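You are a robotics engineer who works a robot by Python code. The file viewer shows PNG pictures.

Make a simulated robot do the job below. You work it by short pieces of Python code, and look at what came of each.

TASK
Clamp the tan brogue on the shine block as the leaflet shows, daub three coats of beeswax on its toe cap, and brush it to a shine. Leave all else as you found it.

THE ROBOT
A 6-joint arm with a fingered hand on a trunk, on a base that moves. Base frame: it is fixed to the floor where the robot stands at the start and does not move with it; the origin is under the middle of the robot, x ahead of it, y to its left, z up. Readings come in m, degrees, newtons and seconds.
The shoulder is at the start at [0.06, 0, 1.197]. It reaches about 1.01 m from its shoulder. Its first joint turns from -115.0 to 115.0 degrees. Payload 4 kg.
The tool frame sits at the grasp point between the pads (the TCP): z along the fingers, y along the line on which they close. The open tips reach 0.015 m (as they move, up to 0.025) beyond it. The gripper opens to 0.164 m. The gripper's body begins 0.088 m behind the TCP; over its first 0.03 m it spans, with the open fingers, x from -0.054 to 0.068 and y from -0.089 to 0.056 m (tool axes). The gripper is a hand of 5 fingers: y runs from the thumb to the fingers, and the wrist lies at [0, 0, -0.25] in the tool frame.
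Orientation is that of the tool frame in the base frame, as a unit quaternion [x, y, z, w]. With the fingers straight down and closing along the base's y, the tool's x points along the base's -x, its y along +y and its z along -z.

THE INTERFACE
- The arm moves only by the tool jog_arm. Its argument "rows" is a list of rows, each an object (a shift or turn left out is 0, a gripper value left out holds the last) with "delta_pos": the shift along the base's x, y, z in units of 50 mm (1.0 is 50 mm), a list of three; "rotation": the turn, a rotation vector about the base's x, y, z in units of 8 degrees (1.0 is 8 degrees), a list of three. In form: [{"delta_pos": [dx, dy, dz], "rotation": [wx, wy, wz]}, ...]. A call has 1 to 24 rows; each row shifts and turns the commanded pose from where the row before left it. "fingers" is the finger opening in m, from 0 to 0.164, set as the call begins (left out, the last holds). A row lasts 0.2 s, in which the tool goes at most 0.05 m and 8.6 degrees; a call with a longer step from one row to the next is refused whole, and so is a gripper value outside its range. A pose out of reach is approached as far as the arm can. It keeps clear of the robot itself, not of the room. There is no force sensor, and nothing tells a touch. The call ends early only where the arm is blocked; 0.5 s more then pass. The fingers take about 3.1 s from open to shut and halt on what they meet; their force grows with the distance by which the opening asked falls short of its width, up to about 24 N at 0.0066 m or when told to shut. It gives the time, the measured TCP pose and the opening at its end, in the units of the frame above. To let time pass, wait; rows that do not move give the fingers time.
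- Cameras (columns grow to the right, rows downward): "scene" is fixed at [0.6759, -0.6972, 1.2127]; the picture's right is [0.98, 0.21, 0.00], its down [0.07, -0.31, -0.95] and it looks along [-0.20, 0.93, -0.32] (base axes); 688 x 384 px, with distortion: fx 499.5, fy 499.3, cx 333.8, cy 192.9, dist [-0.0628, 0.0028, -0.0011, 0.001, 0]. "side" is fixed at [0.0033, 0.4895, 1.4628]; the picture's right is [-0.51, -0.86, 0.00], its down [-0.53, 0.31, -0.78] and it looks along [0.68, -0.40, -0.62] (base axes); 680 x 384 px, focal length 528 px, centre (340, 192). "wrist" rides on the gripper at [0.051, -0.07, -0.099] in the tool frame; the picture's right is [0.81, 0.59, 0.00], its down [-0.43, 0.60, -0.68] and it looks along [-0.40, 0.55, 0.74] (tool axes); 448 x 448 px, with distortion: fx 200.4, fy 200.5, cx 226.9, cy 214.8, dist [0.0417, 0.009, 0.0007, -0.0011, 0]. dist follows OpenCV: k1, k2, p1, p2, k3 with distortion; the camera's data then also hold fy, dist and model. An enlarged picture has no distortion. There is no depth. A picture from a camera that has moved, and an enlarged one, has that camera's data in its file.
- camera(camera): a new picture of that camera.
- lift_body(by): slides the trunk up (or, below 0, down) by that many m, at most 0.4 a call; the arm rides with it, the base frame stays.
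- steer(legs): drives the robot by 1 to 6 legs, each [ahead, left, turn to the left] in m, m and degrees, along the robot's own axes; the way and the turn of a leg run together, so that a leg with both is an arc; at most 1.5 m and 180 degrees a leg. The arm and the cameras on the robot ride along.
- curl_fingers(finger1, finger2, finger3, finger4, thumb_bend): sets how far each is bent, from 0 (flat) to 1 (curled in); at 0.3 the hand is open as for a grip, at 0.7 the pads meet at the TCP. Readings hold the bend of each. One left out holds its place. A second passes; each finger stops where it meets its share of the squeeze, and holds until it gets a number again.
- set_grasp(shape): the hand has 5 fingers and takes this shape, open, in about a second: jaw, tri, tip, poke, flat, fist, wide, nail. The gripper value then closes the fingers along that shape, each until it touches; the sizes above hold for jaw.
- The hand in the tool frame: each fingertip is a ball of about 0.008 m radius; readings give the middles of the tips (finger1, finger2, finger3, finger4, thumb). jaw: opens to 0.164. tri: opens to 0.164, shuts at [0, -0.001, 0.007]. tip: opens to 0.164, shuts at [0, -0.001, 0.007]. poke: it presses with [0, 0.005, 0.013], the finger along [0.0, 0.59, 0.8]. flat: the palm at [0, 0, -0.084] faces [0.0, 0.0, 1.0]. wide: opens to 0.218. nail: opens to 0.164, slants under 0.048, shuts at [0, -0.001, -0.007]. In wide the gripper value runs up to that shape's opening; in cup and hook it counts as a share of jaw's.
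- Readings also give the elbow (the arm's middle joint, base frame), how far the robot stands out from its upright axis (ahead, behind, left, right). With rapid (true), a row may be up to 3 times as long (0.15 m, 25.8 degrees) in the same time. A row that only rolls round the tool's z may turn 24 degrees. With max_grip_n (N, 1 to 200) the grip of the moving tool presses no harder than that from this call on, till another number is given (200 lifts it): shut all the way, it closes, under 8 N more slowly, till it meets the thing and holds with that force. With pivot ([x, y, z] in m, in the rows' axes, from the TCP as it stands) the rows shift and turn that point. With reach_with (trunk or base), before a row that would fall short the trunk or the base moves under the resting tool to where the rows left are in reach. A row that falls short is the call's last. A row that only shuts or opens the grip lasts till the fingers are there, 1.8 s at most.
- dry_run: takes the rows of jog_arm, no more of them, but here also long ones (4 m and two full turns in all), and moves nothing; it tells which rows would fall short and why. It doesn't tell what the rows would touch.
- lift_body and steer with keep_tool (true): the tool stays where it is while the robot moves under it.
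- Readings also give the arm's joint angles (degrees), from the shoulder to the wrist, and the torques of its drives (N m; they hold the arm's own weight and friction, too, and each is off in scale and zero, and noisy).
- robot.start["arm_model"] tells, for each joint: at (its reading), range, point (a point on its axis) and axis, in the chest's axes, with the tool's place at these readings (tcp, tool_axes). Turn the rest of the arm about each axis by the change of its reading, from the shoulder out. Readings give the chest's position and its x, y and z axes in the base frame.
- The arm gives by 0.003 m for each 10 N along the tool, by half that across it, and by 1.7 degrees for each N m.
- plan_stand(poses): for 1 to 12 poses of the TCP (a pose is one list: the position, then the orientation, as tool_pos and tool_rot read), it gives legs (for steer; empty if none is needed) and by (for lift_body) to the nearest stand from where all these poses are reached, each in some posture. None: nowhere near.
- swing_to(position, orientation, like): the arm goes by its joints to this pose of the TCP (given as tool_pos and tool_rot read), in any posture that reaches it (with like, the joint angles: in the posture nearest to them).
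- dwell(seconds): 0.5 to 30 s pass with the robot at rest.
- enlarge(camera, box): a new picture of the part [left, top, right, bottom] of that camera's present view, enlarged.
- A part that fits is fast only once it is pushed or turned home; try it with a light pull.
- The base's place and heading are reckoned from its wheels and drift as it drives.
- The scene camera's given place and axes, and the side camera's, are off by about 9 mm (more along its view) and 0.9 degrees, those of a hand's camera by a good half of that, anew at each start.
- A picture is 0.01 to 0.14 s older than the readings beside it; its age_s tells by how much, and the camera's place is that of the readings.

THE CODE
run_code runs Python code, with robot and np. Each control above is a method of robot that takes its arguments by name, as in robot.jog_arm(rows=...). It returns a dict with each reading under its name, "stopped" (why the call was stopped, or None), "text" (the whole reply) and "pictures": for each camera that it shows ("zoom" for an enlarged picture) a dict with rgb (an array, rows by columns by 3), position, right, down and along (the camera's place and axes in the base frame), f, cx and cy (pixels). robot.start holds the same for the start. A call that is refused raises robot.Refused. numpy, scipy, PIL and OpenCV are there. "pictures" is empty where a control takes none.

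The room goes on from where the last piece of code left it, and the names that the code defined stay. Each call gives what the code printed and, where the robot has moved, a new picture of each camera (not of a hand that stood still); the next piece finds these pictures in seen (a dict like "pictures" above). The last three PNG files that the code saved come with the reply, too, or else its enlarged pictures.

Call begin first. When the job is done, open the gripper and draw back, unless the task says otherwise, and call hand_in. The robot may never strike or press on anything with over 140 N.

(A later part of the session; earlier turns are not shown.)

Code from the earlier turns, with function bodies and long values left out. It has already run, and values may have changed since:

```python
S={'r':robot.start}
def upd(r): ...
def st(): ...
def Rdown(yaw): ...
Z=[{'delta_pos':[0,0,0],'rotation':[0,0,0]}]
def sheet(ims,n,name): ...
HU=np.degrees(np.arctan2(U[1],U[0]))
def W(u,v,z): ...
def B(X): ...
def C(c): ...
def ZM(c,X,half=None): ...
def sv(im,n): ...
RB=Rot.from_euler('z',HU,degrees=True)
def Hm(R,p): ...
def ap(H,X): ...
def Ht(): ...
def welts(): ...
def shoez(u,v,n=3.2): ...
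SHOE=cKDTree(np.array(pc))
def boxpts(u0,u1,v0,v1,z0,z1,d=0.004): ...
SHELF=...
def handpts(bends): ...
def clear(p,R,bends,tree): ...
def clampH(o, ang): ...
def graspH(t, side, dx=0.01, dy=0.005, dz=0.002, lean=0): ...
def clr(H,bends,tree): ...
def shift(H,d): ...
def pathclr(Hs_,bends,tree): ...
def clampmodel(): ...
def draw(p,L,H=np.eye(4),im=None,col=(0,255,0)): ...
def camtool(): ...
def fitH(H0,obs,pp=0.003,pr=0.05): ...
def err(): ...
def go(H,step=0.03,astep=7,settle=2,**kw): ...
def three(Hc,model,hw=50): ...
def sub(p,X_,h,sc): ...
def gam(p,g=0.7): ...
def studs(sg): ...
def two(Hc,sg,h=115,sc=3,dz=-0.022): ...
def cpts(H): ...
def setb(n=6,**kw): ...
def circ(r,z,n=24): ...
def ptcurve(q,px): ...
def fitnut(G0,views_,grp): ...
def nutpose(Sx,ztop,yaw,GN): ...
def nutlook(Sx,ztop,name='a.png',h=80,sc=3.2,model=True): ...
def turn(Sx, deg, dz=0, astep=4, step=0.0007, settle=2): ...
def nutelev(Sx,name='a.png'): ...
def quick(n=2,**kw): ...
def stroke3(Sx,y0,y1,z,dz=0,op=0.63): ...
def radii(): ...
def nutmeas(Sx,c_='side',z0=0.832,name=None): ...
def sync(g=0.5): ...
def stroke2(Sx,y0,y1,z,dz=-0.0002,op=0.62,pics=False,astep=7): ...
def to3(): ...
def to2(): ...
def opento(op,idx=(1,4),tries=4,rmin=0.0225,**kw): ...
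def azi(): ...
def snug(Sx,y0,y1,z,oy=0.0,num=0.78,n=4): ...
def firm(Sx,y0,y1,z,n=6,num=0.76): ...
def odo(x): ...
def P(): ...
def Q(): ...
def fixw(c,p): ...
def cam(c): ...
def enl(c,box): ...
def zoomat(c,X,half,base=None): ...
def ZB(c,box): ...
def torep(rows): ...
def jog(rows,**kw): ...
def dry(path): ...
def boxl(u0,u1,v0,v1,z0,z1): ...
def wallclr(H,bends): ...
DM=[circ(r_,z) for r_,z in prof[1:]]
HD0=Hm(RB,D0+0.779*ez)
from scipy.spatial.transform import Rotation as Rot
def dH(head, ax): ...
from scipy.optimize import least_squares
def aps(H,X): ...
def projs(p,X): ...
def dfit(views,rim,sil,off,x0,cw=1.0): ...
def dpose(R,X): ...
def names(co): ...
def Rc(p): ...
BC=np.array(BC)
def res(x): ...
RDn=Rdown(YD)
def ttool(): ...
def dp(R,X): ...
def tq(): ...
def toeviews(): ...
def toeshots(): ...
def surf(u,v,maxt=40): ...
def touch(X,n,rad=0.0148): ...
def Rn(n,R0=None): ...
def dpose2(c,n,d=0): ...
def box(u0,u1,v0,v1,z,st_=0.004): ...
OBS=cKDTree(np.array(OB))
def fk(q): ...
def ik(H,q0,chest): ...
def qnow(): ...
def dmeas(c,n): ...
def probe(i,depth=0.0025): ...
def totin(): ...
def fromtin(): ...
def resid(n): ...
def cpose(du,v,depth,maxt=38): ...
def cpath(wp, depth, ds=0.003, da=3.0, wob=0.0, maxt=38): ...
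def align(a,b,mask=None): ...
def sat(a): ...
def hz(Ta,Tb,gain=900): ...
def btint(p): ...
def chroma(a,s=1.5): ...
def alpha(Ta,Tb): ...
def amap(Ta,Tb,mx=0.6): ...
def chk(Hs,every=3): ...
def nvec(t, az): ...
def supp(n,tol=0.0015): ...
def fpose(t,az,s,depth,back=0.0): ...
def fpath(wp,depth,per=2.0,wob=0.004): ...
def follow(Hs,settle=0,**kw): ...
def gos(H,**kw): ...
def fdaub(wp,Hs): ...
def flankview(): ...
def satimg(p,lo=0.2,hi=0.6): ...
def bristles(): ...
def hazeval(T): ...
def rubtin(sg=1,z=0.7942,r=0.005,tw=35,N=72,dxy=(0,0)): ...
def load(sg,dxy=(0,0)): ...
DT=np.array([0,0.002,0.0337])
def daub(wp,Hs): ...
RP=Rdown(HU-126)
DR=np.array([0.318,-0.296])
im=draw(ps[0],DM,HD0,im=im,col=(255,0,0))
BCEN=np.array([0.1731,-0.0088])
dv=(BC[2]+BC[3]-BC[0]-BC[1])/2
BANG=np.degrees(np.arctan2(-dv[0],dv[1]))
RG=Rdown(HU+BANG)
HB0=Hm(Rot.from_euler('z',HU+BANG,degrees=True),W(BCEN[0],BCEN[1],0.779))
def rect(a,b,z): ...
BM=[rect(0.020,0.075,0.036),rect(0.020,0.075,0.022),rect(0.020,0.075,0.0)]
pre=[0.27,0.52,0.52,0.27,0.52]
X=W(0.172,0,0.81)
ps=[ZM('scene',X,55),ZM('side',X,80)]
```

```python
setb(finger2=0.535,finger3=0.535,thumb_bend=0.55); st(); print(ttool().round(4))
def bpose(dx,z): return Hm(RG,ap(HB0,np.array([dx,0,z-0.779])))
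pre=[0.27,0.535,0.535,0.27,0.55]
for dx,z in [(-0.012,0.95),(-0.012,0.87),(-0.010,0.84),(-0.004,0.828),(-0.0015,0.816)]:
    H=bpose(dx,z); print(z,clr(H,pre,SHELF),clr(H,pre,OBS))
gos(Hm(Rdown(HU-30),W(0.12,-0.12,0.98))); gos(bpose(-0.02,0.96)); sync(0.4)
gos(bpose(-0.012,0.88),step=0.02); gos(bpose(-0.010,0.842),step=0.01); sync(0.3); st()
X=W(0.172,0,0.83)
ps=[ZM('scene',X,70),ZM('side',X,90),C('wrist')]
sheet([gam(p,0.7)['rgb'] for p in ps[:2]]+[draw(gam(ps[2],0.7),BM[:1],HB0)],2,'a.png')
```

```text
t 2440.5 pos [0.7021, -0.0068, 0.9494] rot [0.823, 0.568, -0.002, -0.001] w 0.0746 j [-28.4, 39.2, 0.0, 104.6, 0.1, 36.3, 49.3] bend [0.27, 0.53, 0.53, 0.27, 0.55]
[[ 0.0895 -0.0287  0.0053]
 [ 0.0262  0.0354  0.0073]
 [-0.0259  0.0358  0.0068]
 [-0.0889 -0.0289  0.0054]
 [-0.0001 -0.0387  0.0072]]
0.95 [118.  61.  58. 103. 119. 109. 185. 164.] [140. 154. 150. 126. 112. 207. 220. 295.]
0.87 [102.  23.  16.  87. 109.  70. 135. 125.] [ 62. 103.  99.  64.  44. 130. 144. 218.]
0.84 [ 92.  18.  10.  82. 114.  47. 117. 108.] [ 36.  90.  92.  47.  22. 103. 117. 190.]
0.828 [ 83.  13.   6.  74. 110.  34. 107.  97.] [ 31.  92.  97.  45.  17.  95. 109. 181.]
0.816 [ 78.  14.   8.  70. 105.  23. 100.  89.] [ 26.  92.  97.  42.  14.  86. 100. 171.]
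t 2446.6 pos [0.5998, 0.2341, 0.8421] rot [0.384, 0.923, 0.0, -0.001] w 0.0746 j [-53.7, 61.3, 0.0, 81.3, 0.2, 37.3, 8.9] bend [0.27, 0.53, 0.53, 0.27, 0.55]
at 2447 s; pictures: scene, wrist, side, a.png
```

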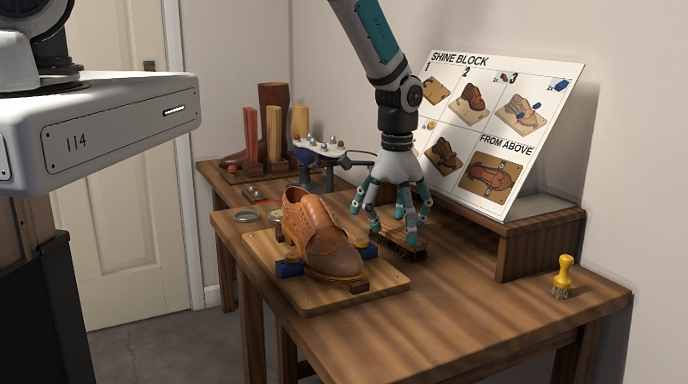

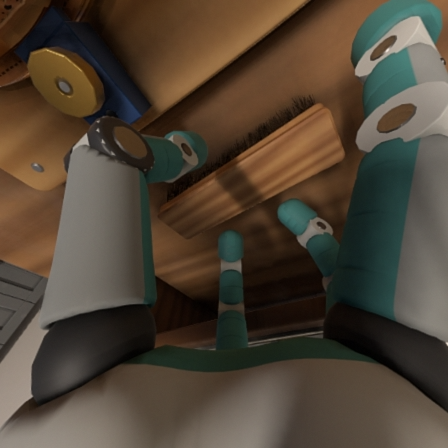

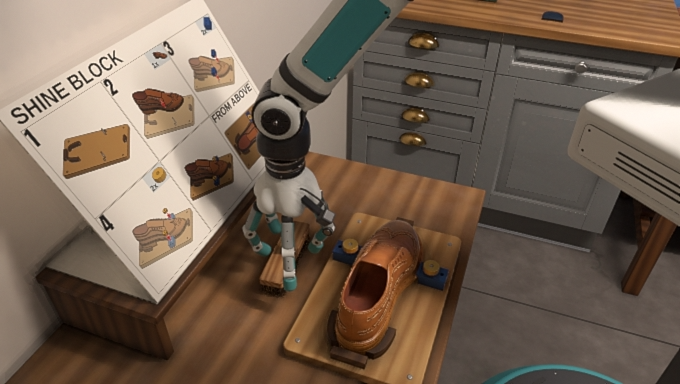

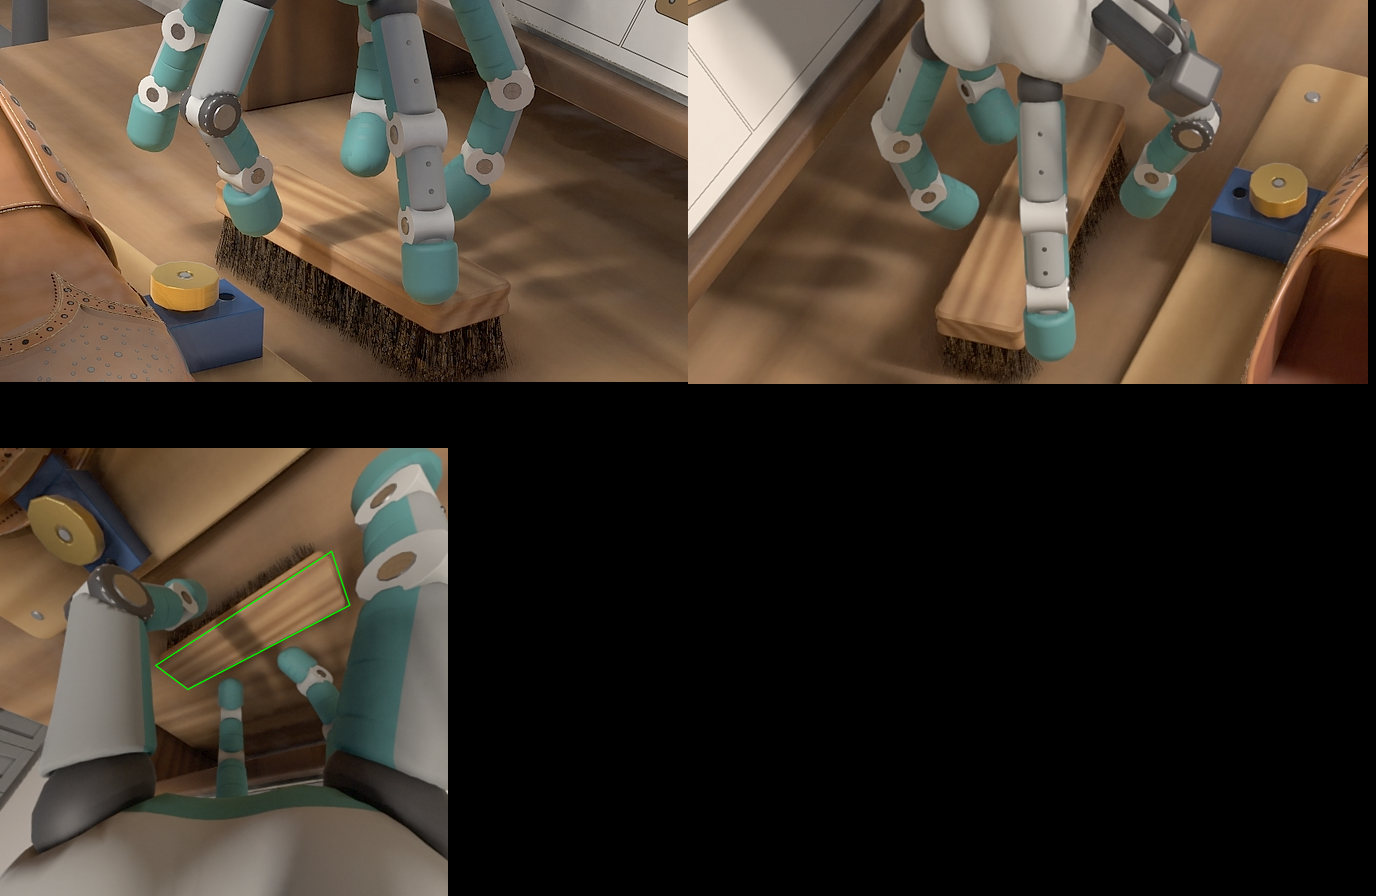

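```python
gos(bpose(-0.004,0.829),step=0.005,settle=0); gos(bpose(-0.001,0.8145),step=0.004); print(err())
jog(Z,max_grip_n=20)
for k in range(3):
    upd(robot.curl_fingers(finger2=0.7,finger3=0.7,thumb_bend=0.7)); st(); print(ttool().round(4).tolist())
X=W(0.172,0,0.82)
ps=[ZM('scene',X,60),ZM('side',X,85)]
for k in range(2):
    upd(robot.curl_fingers(finger1=0.42,finger4=0.42)); st(); print(ttool().round(4).tolist())
ps+=[ZM('scene',X,60),ZM('side',X,85)]
sheet([draw(gam(p,0.7),BM[:1],HB0) for p in ps],2,'a.png')
```

```text
(array([ 0.1824,  0.5706, -0.4076]), array([ 0.   , -0.   , -0.096]))
t 2450.6 pos [0.6052, 0.2399, 0.8157] rot [0.384, 0.923, 0.0, -0.001] w 0.0747 j [-53.6, 65.8, 0.0, 76.9, 0.2, 37.2, 8.7] bend [0.27, 0.54, 0.54, 0.27, 0.7]
[[0.0895, -0.0287, 0.0053], [0.0199, 0.0311, 0.0134], [-0.0197, 0.0303, 0.0133], [-0.0889, -0.0289, 0.0054], [-0.0004, -0.0198, 0.0122]]
t 2451.5 pos [0.6062, 0.241, 0.8142] rot [0.384, 0.923, 0.0, -0.001] w 0.0763 j [-53.6, 65.9, 0.0, 76.8, 0.2, 37.1, 8.7] bend [0.27, 0.52, 0.52, 0.27, 0.69]
[[0.0895, -0.0287, 0.0053], [0.02, 0.0355, 0.0142], [-0.0199, 0.0362, 0.0137], [-0.0889, -0.0289, 0.0054], [-0.0011, -0.0087, 0.0075]]
t 2452.8 pos [0.6062, 0.2409, 0.8142] rot [0.384, 0.923, 0.0, -0.001] w 0.0758 j [-53.6, 65.9, 0.0, 76.8, 0.2, 37.1, 8.7] bend [0.27, 0.52, 0.53, 0.27, 0.69]
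[[0.0895, -0.0287, 0.0053], [0.0197, 0.0334, 0.0136], [-0.0205, 0.0346, 0.0137], [-0.0889, -0.0289, 0.0054], [0.0001, -0.0122, 0.0078]]
t 2453.7 pos [0.6062, 0.2409, 0.8142] rot [0.384, 0.923, 0.0, -0.001] w 0.065 j [-53.6, 65.9, 0.0, 76.8, 0.2, 37.1, 8.7] bend [0.34, 0.52, 0.52, 0.32, 0.7]
[[0.0784, -0.0243, 0.0075], [0.0203, 0.0364, 0.0139], [-0.0199, 0.0371, 0.014], [-0.0811, -0.0253, 0.0083], [-0.0002, -0.0075, 0.0057]]
t 2454.6 pos [0.6062, 0.2409, 0.8142] rot [0.384, 0.923, 0.0, -0.001] w 0.0571 j [-53.6, 65.9, 0.0, 76.8, 0.2, 37.1, 8.7] bend [0.37, 0.53, 0.53, 0.35, 0.7]
[[0.0707, -0.0229, 0.008], [0.02, 0.0341, 0.014], [-0.0196, 0.0342, 0.0141], [-0.0756, -0.0255, 0.0073], [0.0, -0.0121, 0.0085]]
at 2455 s; pictures: scene, wrist, side, a.png
```

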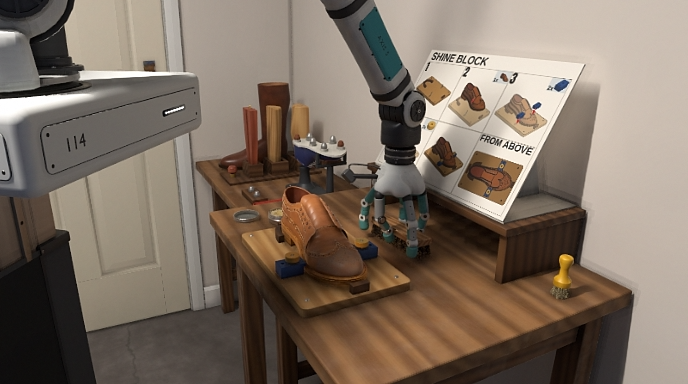

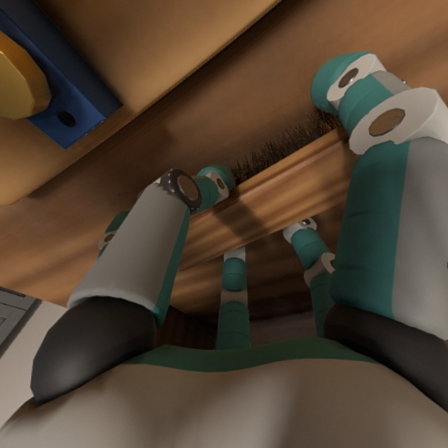

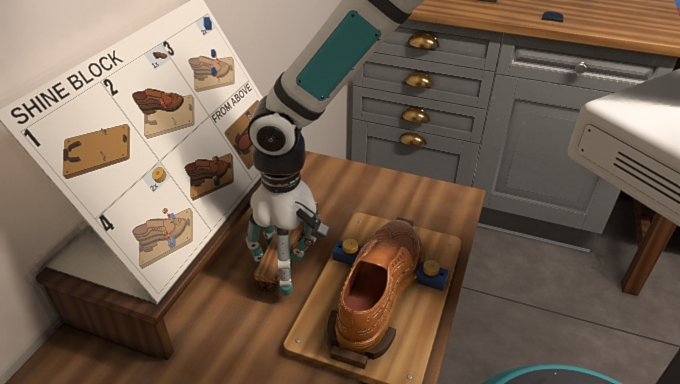

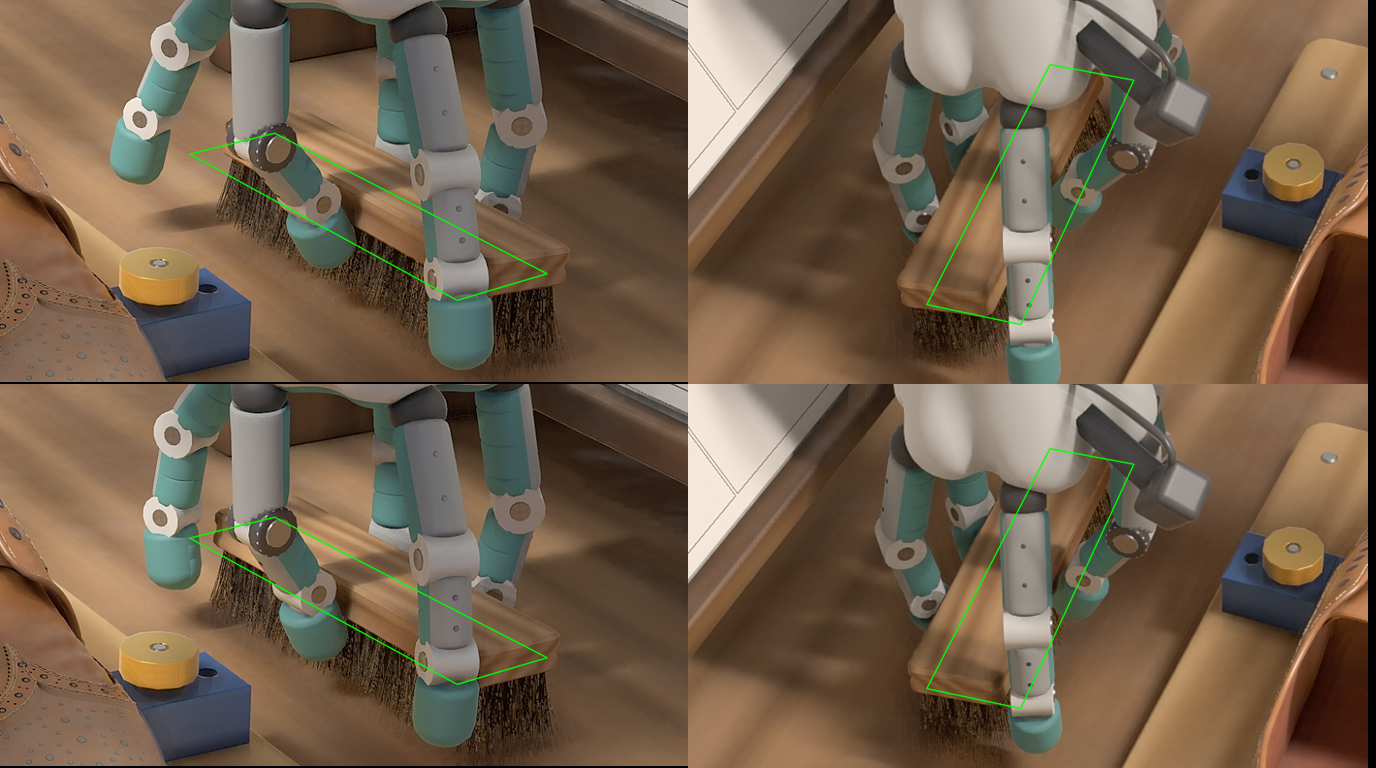

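```python
jog(Z*2,max_grip_n=4); st(); print(ttool().round(4).tolist())
upd(robot.curl_fingers(finger1=0.27,finger4=0.27)); st(); print(ttool().round(4).tolist())
upd(robot.curl_fingers(thumb_bend=0.62,finger2=0.55,finger3=0.55)); st(); print(ttool().round(4).tolist())
setb(thumb_bend=0.56,finger2=0.52,finger3=0.52); st(); print(ttool().round(4).tolist())
X=W(0.172,0,0.82)
ps=[ZM('scene',X,60),ZM('side',X,85),C('wrist')]
sheet([draw(gam(p,0.7),BM[:1],HB0) for p in ps],2,'a.png')
```

```text
t 2455.4 pos [0.6062, 0.2409, 0.8142] rot [0.384, 0.923, 0.0, -0.001] w 0.0571 j [-53.6, 65.9, 0.0, 76.8, 0.2, 37.1, 8.7] bend [0.37, 0.53, 0.53, 0.36, 0.7]
[[0.0707, -0.0229, 0.008], [0.02, 0.0341, 0.014], [-0.0196, 0.0342, 0.0141], [-0.0743, -0.0241, 0.0081], [-0.0002, -0.012, 0.0091]]
t 2456.3 pos [0.6062, 0.2409, 0.8142] rot [0.384, 0.923, 0.0, 0.0] w 0.0621 j [-53.6, 65.9, 0.0, 76.8, 0.2, 37.1, 8.7] bend [0.35, 0.52, 0.52, 0.33, 0.7]
[[0.0759, -0.0258, 0.0075], [0.0209, 0.0342, 0.0135], [-0.0197, 0.0346, 0.014], [-0.0796, -0.026, 0.0072], [0.0, -0.0115, 0.0088]]
t 2457.6 pos [0.6062, 0.2409, 0.8144] rot [0.384, 0.923, 0.0, -0.001] w 0.0616 j [-53.6, 65.9, 0.0, 76.8, 0.2, 37.1, 8.7] bend [0.35, 0.51, 0.51, 0.31, 0.66]
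[[0.0759, -0.0258, 0.0075], [0.025, 0.035, 0.0129], [-0.0235, 0.0348, 0.0132], [-0.0826, -0.0277, 0.0058], [0.0002, -0.0208, 0.0091]]
t 2461.9 pos [0.6062, 0.2409, 0.8144] rot [0.384, 0.923, 0.0, -0.001] w 0.0619 j [-53.6, 65.9, 0.0, 76.8, 0.2, 37.1, 8.7] bend [0.35, 0.52, 0.51, 0.27, 0.55]
[[0.0759, -0.0258, 0.0075], [0.0274, 0.0377, 0.0054], [-0.027, 0.0372, 0.0066], [-0.0887, -0.0297, 0.0043], [-0.0002, -0.0369, 0.0059]]
at 2462 s; pictures: scene, wrist, side, a.png
```

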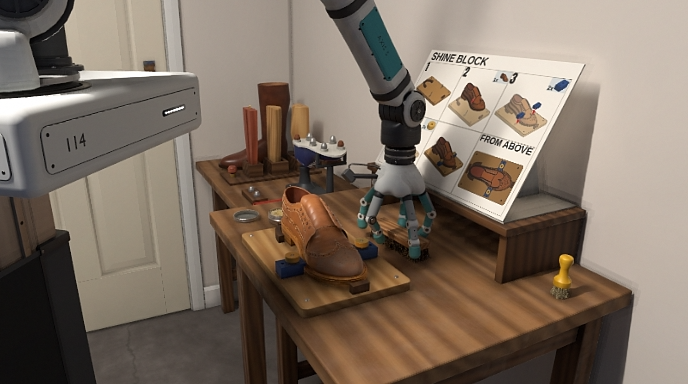

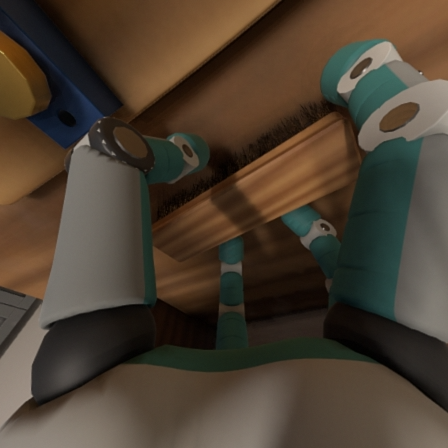

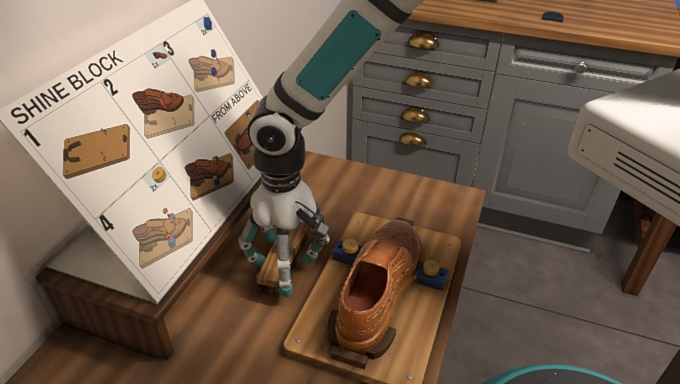

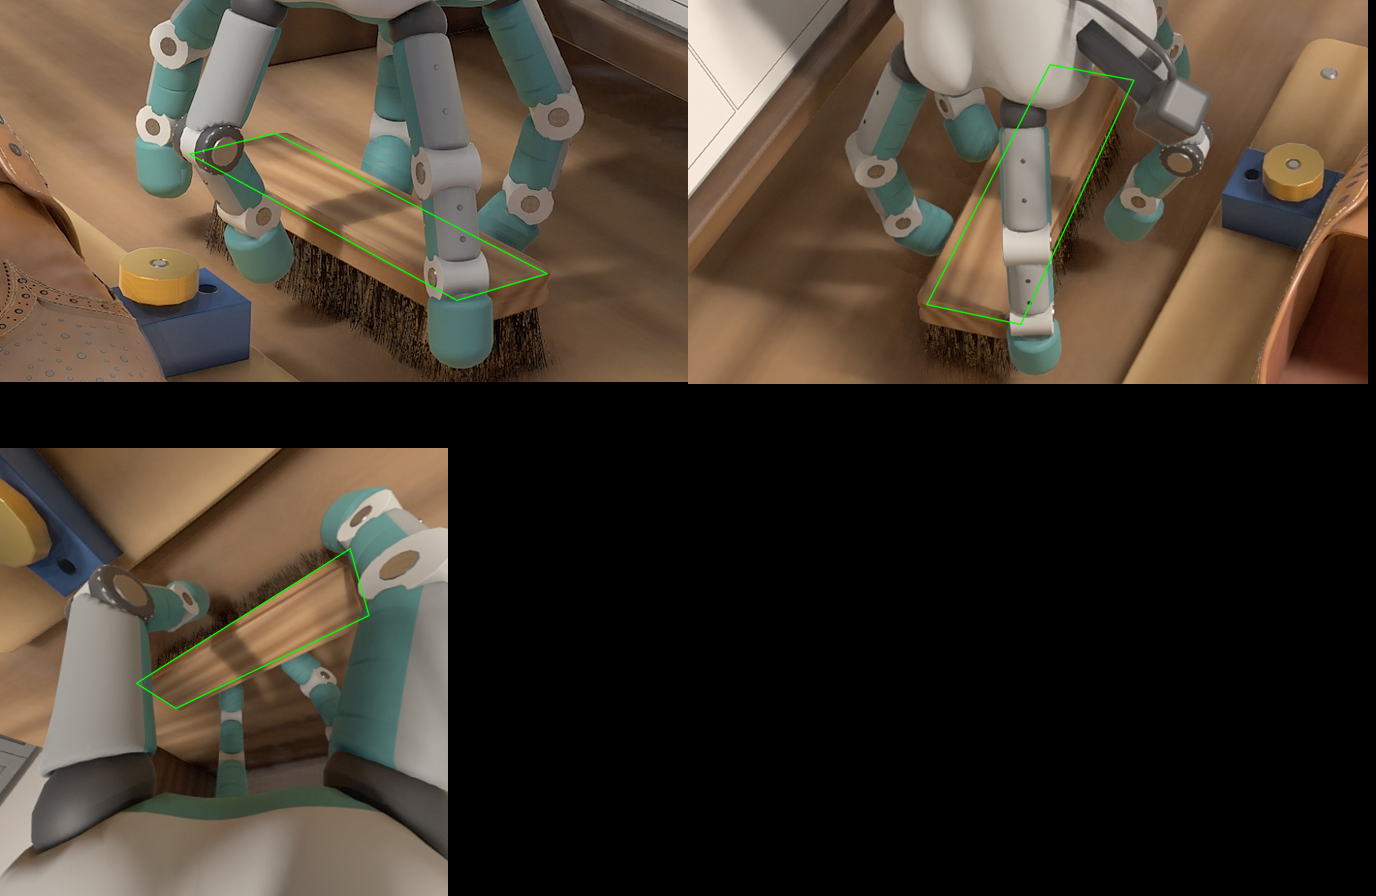

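```python
setb(finger1=0.29,finger4=0.29); st()
gos(bpose(0.0,0.818),step=0.003)
jog(Z*3,fingers=0.06,max_grip_n=6); st(); print(ttool().round(4).tolist())
jog(Z*5,fingers=0.0,max_grip_n=6); st(); print(ttool().round(4).tolist())
jog(Z*5); st(); print(ttool().round(4).tolist())
X=W(0.172,0,0.82)
ps=[ZM('scene',X,60),ZM('side',X,85),C('wrist')]
sheet([draw(gam(p,0.7),BM[:1],HB0) for p in ps],2,'a.png')
```

```text
t 2464.2 pos [0.6062, 0.241, 0.8144] rot [0.384, 0.923, 0.0, -0.001] w 0.0692 j [-53.6, 65.9, 0.0, 76.8, 0.2, 37.1, 8.7] bend [0.31, 0.52, 0.52, 0.28, 0.56]
t 2467.9 pos [0.6058, 0.2424, 0.8172] rot [0.384, 0.923, 0.0, -0.001] w 0.0617 j [-53.6, 65.6, 0.0, 76.9, 0.2, 37.3, 8.8] bend [0.53, 0.54, 0.54, 0.52, 0.57]
[[0.0386, -0.0187, 0.0067], [0.022, 0.034, 0.0066], [-0.0211, 0.0339, 0.0071], [-0.0408, -0.0182, 0.0067], [-0.0002, -0.0329, 0.0049]]
t 2471.3 pos [0.6059, 0.2423, 0.8177] rot [0.384, 0.923, 0.0, -0.001] w 0.0261 j [-53.6, 65.5, 0.0, 77.0, 0.2, 37.4, 8.7] bend [0.66, 0.48, 0.48, 0.67, 0.68]
[[0.0089, -0.0056, 0.0096], [0.0282, 0.0455, 0.0062], [-0.0294, 0.0451, 0.0058], [-0.0097, -0.0051, 0.0086], [0.0008, -0.0084, 0.0059]]
t 2472.5 pos [0.606, 0.2423, 0.8177] rot [0.384, 0.923, 0.0, -0.001] w 0.0261 j [-53.6, 65.5, 0.0, 77.0, 0.2, 37.4, 8.7] bend [0.66, 0.48, 0.48, 0.67, 0.68]
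[[0.0091, -0.006, 0.0099], [0.0282, 0.0455, 0.0062], [-0.0294, 0.0451, 0.0058], [-0.0097, -0.0051, 0.0086], [0.0008, -0.0084, 0.0059]]
at 2474 s; pictures: scene, wrist, side, a.png
```

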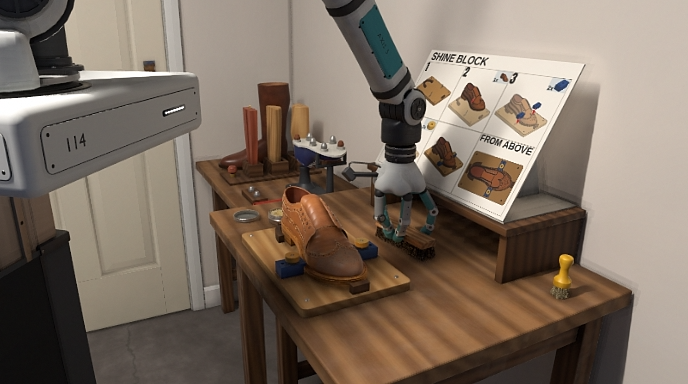

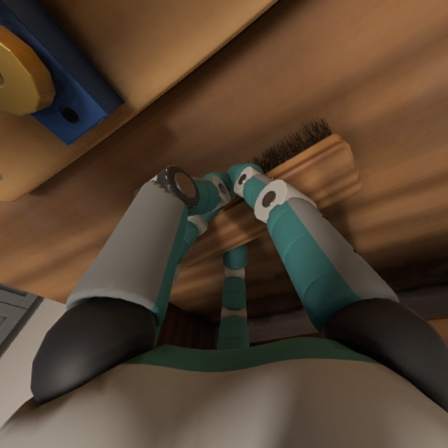

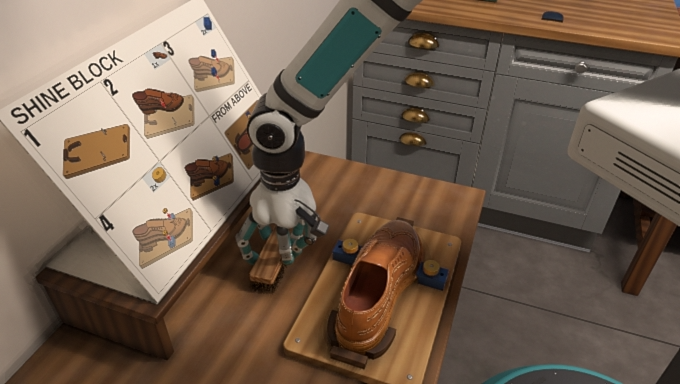

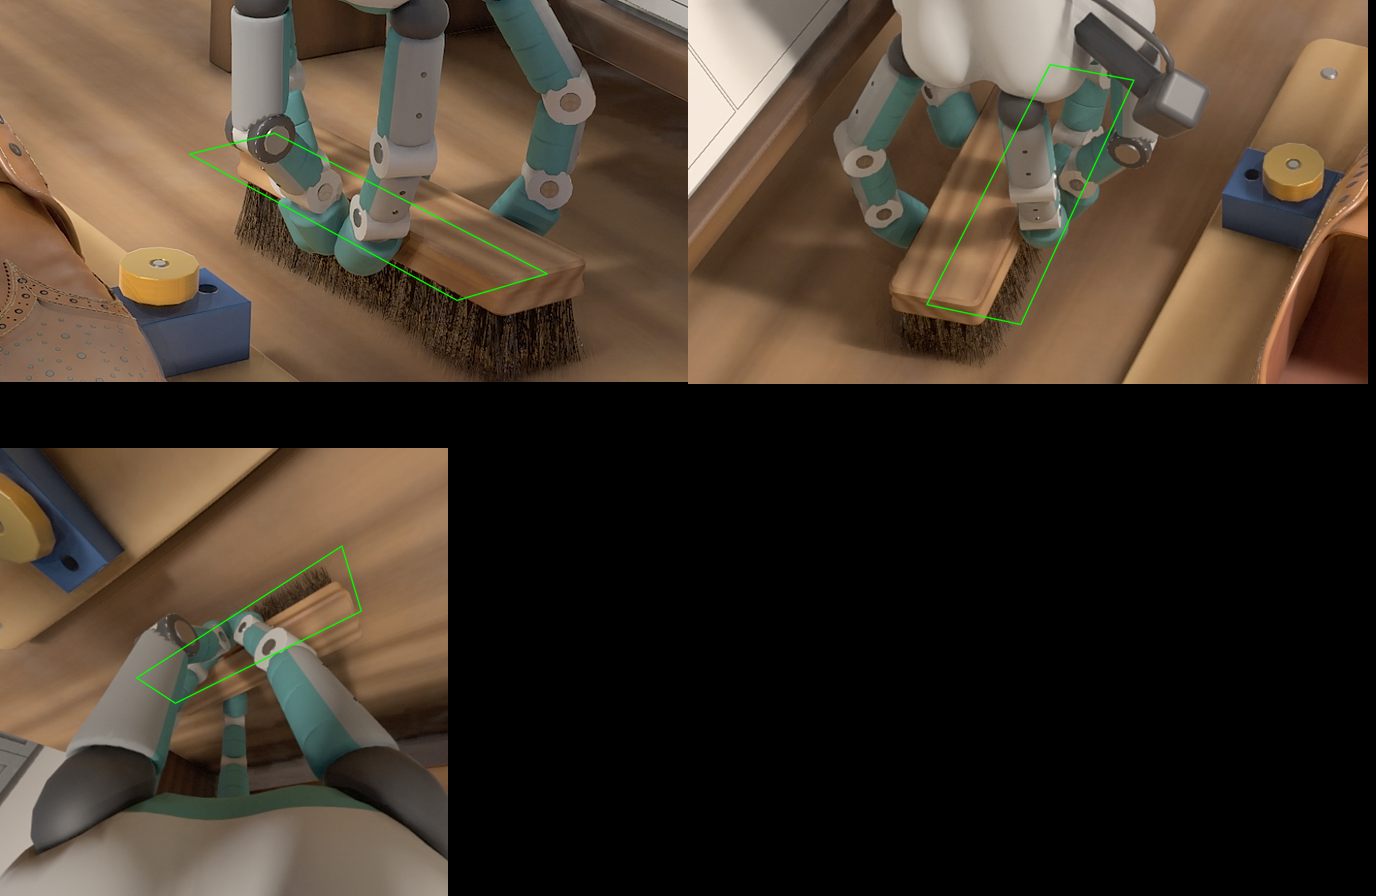

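```python
bd2=[0.66,0.48,0.48,0.67,0.68]
print(clr(S['cmd'],bd2,SHELF))
gos(bpose(-0.003,0.821),step=0.002)
jog(Z*4,fingers=0.0,max_grip_n=12); st(); print(ttool().round(4).tolist())
gos(bpose(-0.022,0.828),step=0.004); print(clr(S['cmd'],bd2,SHELF),clr(S['cmd'],bd2,OBS))
jog(Z*4,fingers=0.0,max_grip_n=22); st(); print(ttool().round(4).tolist())
gos(bpose(-0.03,0.86),step=0.006)
st(); print(ttool().round(4).tolist())
# brush pose in tool: x across = tool y, y along = tool x, z up = -tool z
Hb=np.eye(4); Hb[:3,:3]=np.array([[0,1,0],[1,0,0],[0,0,-1]]); Hb[:3,3]=[0,0.019,0.039]
X=ap(Ht()@Hb,np.array([0,0,0.025]))
ps=[ZM('scene',X,60),ZM('side',X,90),C('wrist')]
sheet([draw(gam(p,0.7),BM,Ht()@Hb) for p in ps],2,'a.png')
```

```text
[ 76.  11.   4.  67.  92.  24. 100.  89.]
t 2477.6 pos [0.6046, 0.2392, 0.8195] rot [0.384, 0.923, 0.0, -0.001] w 0.0258 j [-53.6, 64.9, 0.0, 77.8, 0.2, 37.2, 8.7] bend [0.67, 0.48, 0.49, 0.68, 0.67]
[[0.0086, -0.005, 0.0102], [0.0272, 0.0448, 0.006], [-0.0277, 0.045, 0.0058], [-0.0097, -0.0051, 0.0086], [0.0003, -0.0083, 0.0038]]
[ 98.  29.  21.  89. 105.  47. 124. 113.] [ 40.  83.  88.  39.  25.  87. 103. 175.]
t 2480.6 pos [0.5903, 0.2267, 0.8285] rot [0.384, 0.923, 0.0, -0.001] w 0.0226 j [-54.0, 61.8, 0.0, 83.0, 0.2, 35.0, 9.1] bend [0.67, 0.52, 0.52, 0.68, 0.67]
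[[0.0076, -0.0049, 0.01], [0.0193, 0.0406, 0.0051], [-0.0202, 0.0406, 0.0041], [-0.0088, -0.0055, 0.0065], [-0.0004, -0.006, 0.0039]]
t 2482.3 pos [0.5855, 0.2223, 0.859] rot [0.384, 0.923, 0.0, -0.001] w 0.0226 j [-54.1, 57.0, 0.0, 87.0, 0.2, 35.9, 9.2] bend [0.67, 0.52, 0.52, 0.68, 0.67]
[[0.0076, -0.0049, 0.01], [0.0208, 0.0408, 0.0051], [-0.0204, 0.0396, 0.0051], [-0.0096, -0.0056, 0.0068], [-0.0004, -0.006, 0.0039]]
at 2482 s; pictures: scene, wrist, side, a.png
```

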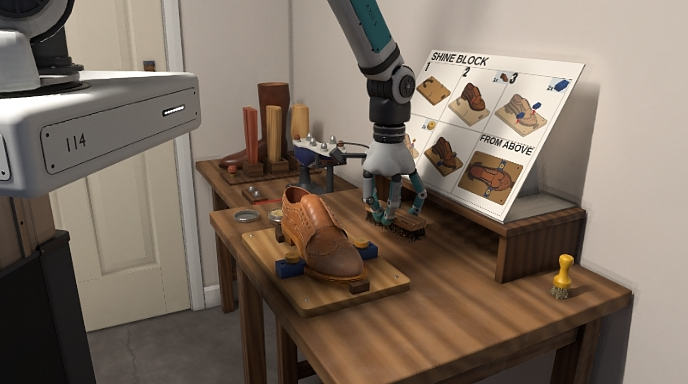

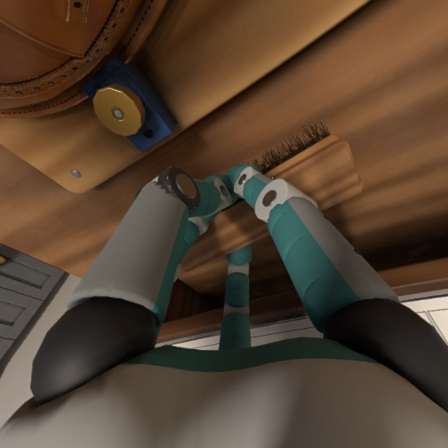

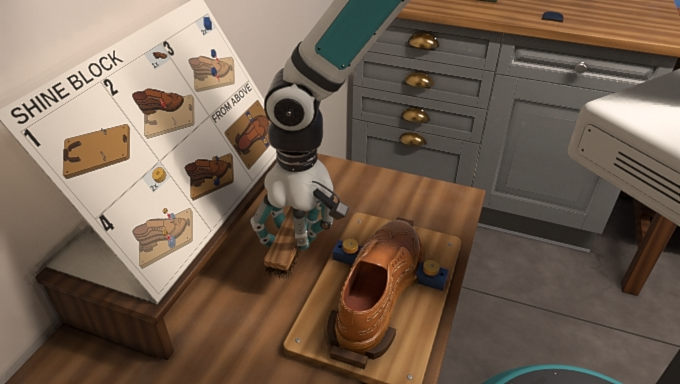

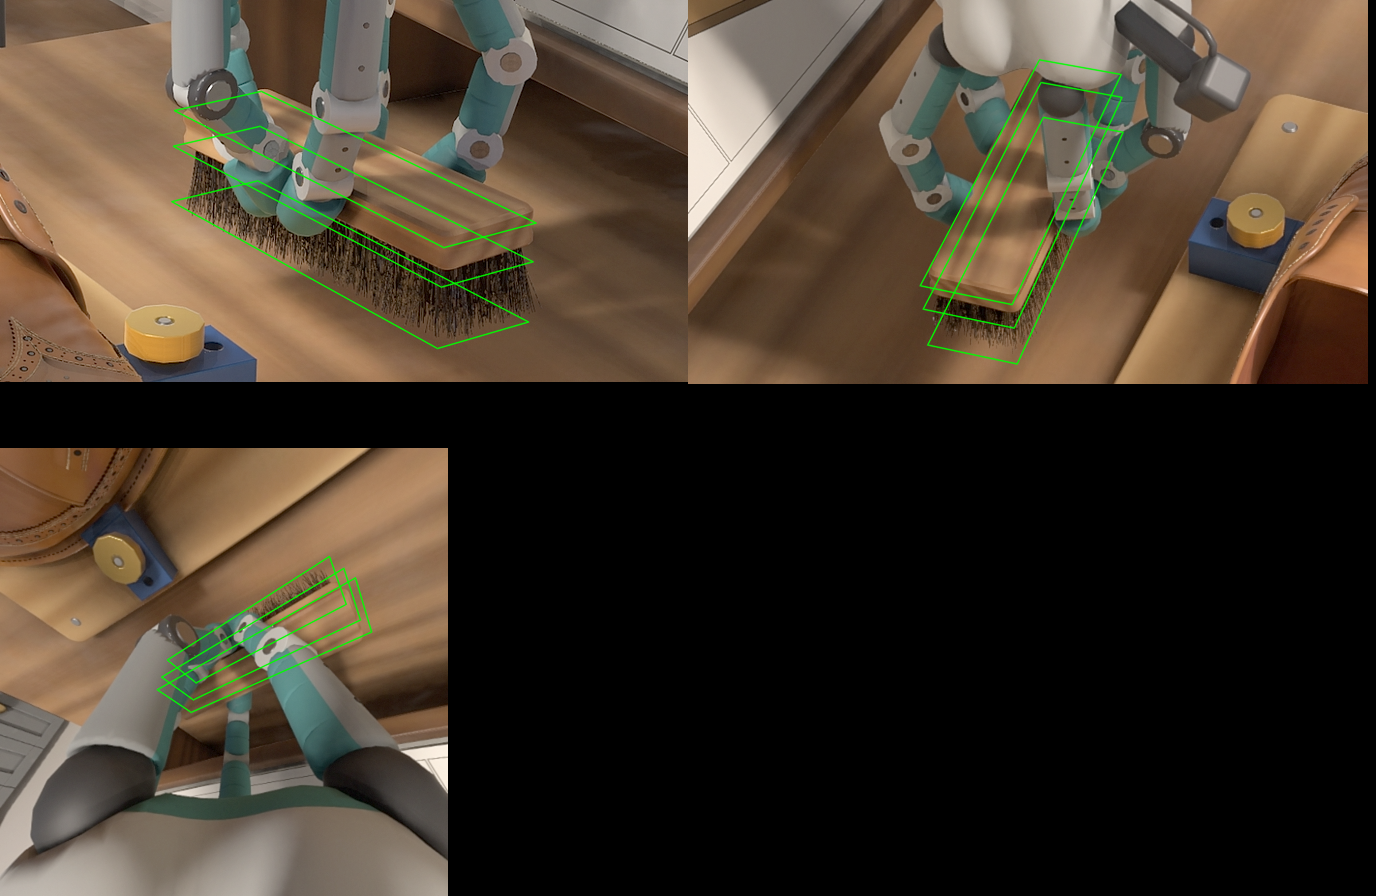

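```python
gos(bpose(-0.04,0.93),step=0.015); gos(Hm(RG,W(0.10,-0.24,0.93)),step=0.025)
RBr=Rdown(HU-90)
gos(Hm(RBr,W(0.07,-0.24,0.88)),astep=6); sync(0.4); st(); print(ttool().round(4).tolist())
def bviews():
    X=ap(Ht()@Hb,np.array([0,0,0.025])); return [(ZM('scene',X,75),Ht()),(ZM('side',X,75),Ht())]
BV=bviews()
sheet([gam(p,0.7)['rgb'] for p,_ in BV]+[draw(gam(p,0.7),BM,H@Hb) for p,H in BV],2,'a.png')
```

```text
t 2490.9 pos [0.6726, -0.0016, 0.8796] rot [0.941, 0.338, -0.001, 0.0] w 0.023 j [-30.4, 45.8, 0.0, 107.2, 0.0, 27.1, 81.0] bend [0.67, 0.52, 0.52, 0.68, 0.67]
[[0.0076, -0.0049, 0.01], [0.0215, 0.0415, 0.0064], [-0.0213, 0.0418, 0.0058], [-0.0096, -0.0056, 0.0068], [-0.0004, -0.006, 0.0039]]
at 2491 s; pictures: scene, wrist, side, a.png
```

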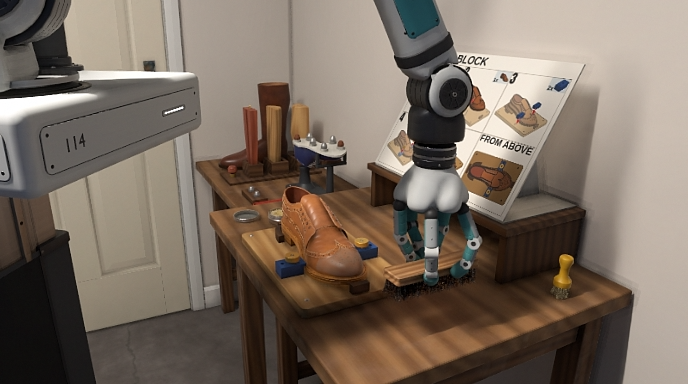

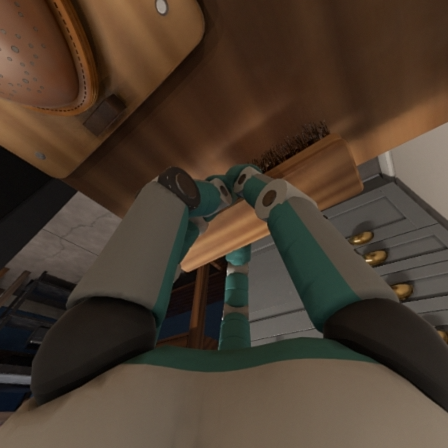

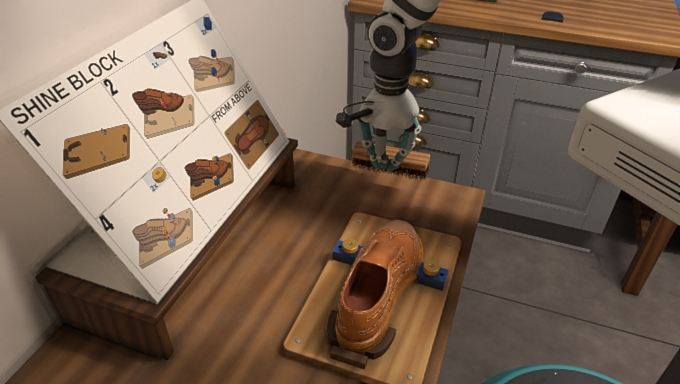

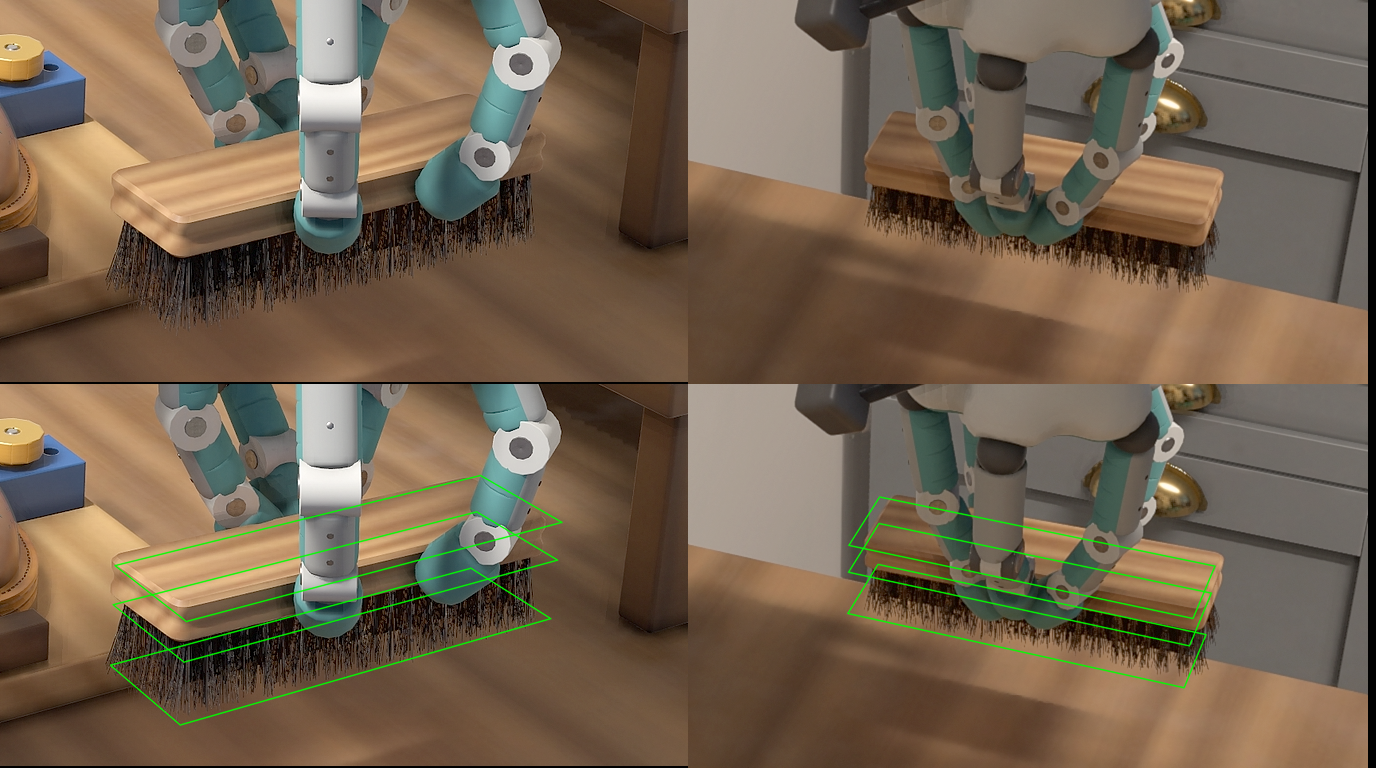

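```python
go(Hm(RBr,W(0.07,-0.24,0.828)),step=0.015)
for z in [0.822,0.819,0.817,0.8155,0.814,0.8125,0.811]:
    go(Hm(RBr,W(0.07,-0.24,z)),step=0.003,settle=1)
    zz=Ht()[2,3]; print(z,round(zz,4),tq().round(1),ttool()[:,2].round(4),ttool()[:,1].round(4))
    if zz-z>0.003: break
BV1=bviews()
gos(Hm(RBr,W(0.07,-0.24,0.86)),step=0.008); sync(0.4); st(); print(ttool().round(4).tolist())
BV=bviews()
sheet([gam(p,0.7)['rgb'] for p,_ in BV1]+[gam(p,0.7)['rgb'] for p,H in BV],2,'a.png')
```

```text
0.822 0.8224 [  0.4 -24.    1.   -5.7  -0.1  -0.1  -0.1] [0.01   0.006  0.0058 0.0068 0.0039] [-0.0049  0.0412  0.0418 -0.0056 -0.006 ]
0.819 0.8204 [  0.3 -23.4   0.5  -5.6  -0.   -0.   -0.2] [0.01   0.006  0.0058 0.0068 0.0039] [-0.0049  0.0412  0.0418 -0.0056 -0.006 ]
0.817 0.817 [ -0.4 -23.8   0.9  -5.1   0.   -0.1  -0.1] [0.01   0.006  0.0058 0.0068 0.0039] [-0.0049  0.0412  0.0418 -0.0056 -0.006 ]
0.8155 0.8165 [  0.  -23.9   0.8  -4.4  -0.   -0.1  -0.2] [0.01   0.006  0.0058 0.0068 0.0039] [-0.0049  0.0412  0.0418 -0.0056 -0.006 ]
0.814 0.8146 [ -0.2 -22.2   0.5  -3.8   0.1   0.2  -0.1] [0.01   0.006  0.0058 0.0068 0.0039] [-0.0049  0.0412  0.0418 -0.0056 -0.006 ]
0.8125 0.8144 [ -0.9 -20.3   0.3  -4.2  -0.1   0.1  -0.1] [0.01   0.006  0.0058 0.0068 0.0039] [-0.0049  0.0412  0.0418 -0.0056 -0.006 ]
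0.811 0.8141 [ -0.2 -19.4   1.1  -4.4  -0.   -0.1  -0.2] [0.01   0.0051 0.0058 0.0073 0.0039] [-0.0049  0.0405  0.0418 -0.0049 -0.006 ]
t 2498.1 pos [0.6728, -0.004, 0.8599] rot [0.941, 0.339, -0.002, 0.001] w 0.0232 j [-30.3, 48.6, 0.0, 106.0, 0.1, 25.4, 80.8] bend [0.67, 0.51, 0.52, 0.68, 0.67]
[[0.0076, -0.0049, 0.01], [0.0239, 0.0418, 0.0056], [-0.0213, 0.0418, 0.0058], [-0.0087, -0.0053, 0.0076], [-0.0004, -0.006, 0.0039]]
at 2498 s; pictures: scene, wrist, side, a.png
```

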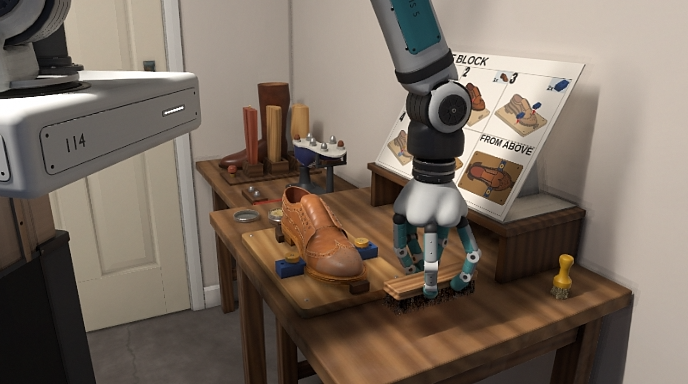

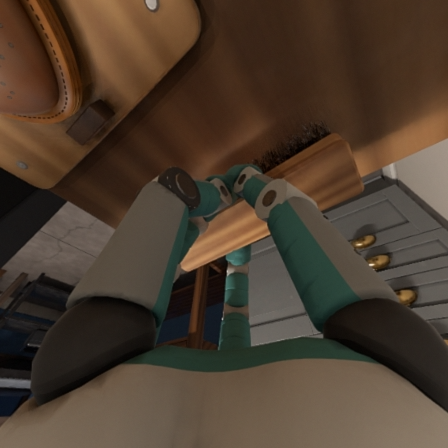

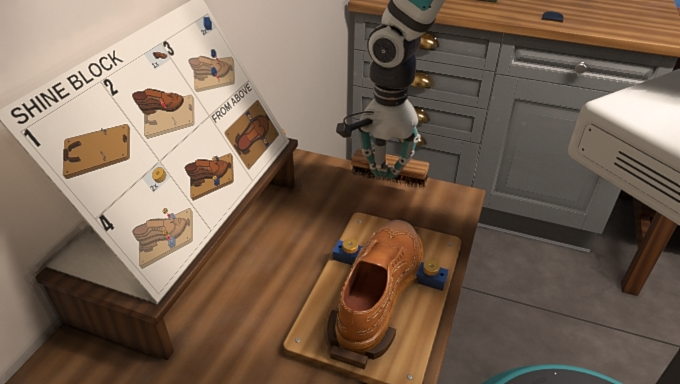

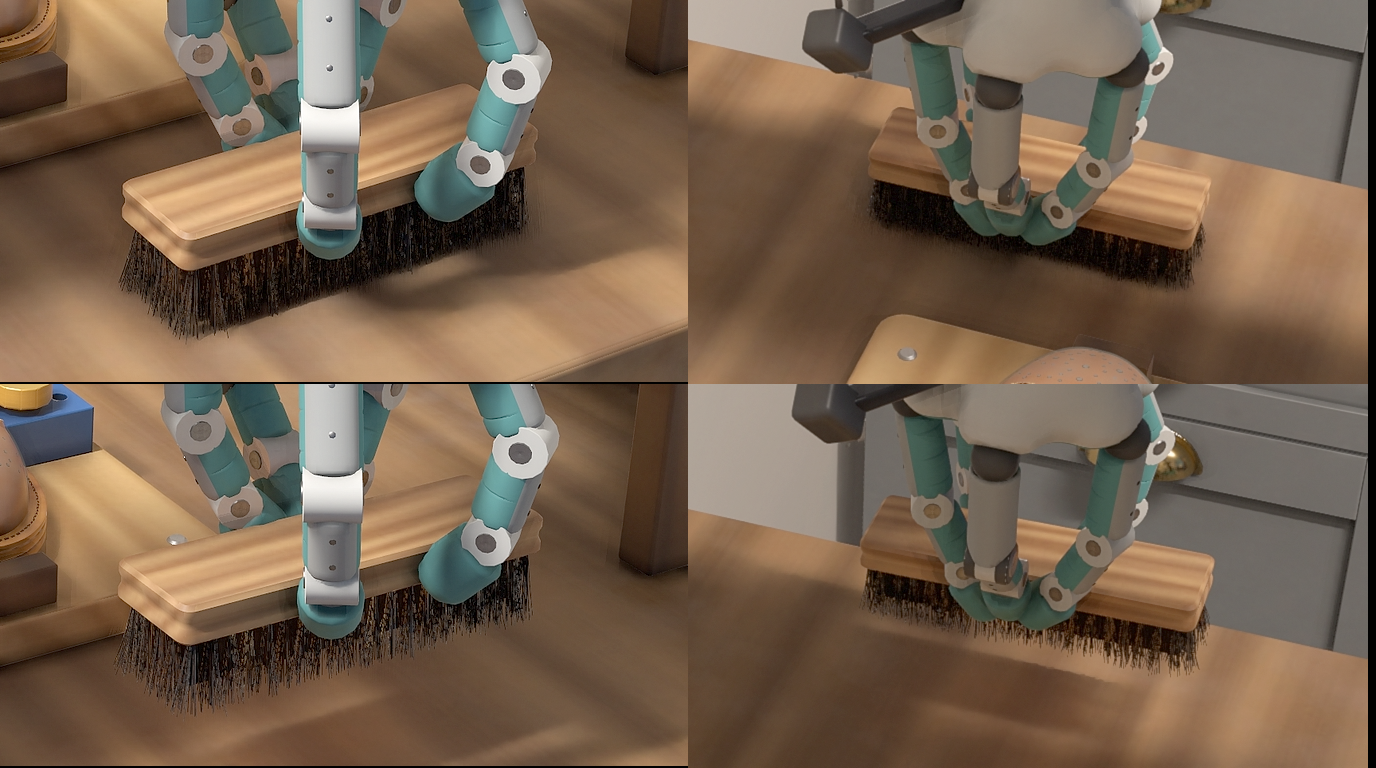

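```python
cn={'pp':(-0.019,0.0732),'pm':(0.019,0.0732),'mp':(-0.019,-0.0732),'mm':(0.019,-0.0732)}
def bfit(views,picks,H0):
    def mk_(x): return H0@Hm(Rot.from_rotvec(x[3:]),x[:3])
    def r_(x):
        out=[]
        for (p,H),pk in zip(views,picks):
            for k,q in pk.items(): out+=list(projs(p,[ap(H@mk_(x),np.array([*cn[k],0.0354]))])[0]-np.array(q))
        return np.array(out)
    s=least_squares(r_,np.zeros(6),x_scale=[1e-3]*3+[.02]*3); print(s.fun.round(1),(s.x[:3]*1000).round(1),np.degrees(s.x[3:]).round(1)); return mk_(s.x)
Hb1=bfit(BV,[{'mp':(121,172),'mm':(186,228),'pp':(466,93),'pm':(541,129)},{'pm':(200,112),'mm':(525,173),'mp':(506,222),'pp':(175,159)}],Hb)
print(Hb1.round(4))
sheet([draw(gam(p,0.7),BM,H@Hb1) for p,H in BV1+BV],2,'a.png')
```

```text
[-2.5  2.4  0.6 -1.8  0.  -4.   1.8  3.6 -0.2 -0.2  1.2 -1.7  0.8  1.
 -2.5  0.9] [ 0.9 -4.3  4.1] [-1.1 -1.1  0.7]
[[ 0.0131  0.9997  0.0184 -0.0043]
 [ 0.9997 -0.0127 -0.0191  0.0199]
 [-0.0189  0.0186 -0.9996  0.0349]
 [ 0.      0.      0.      1.    ]]
at 2498 s; pictures: a.png
```

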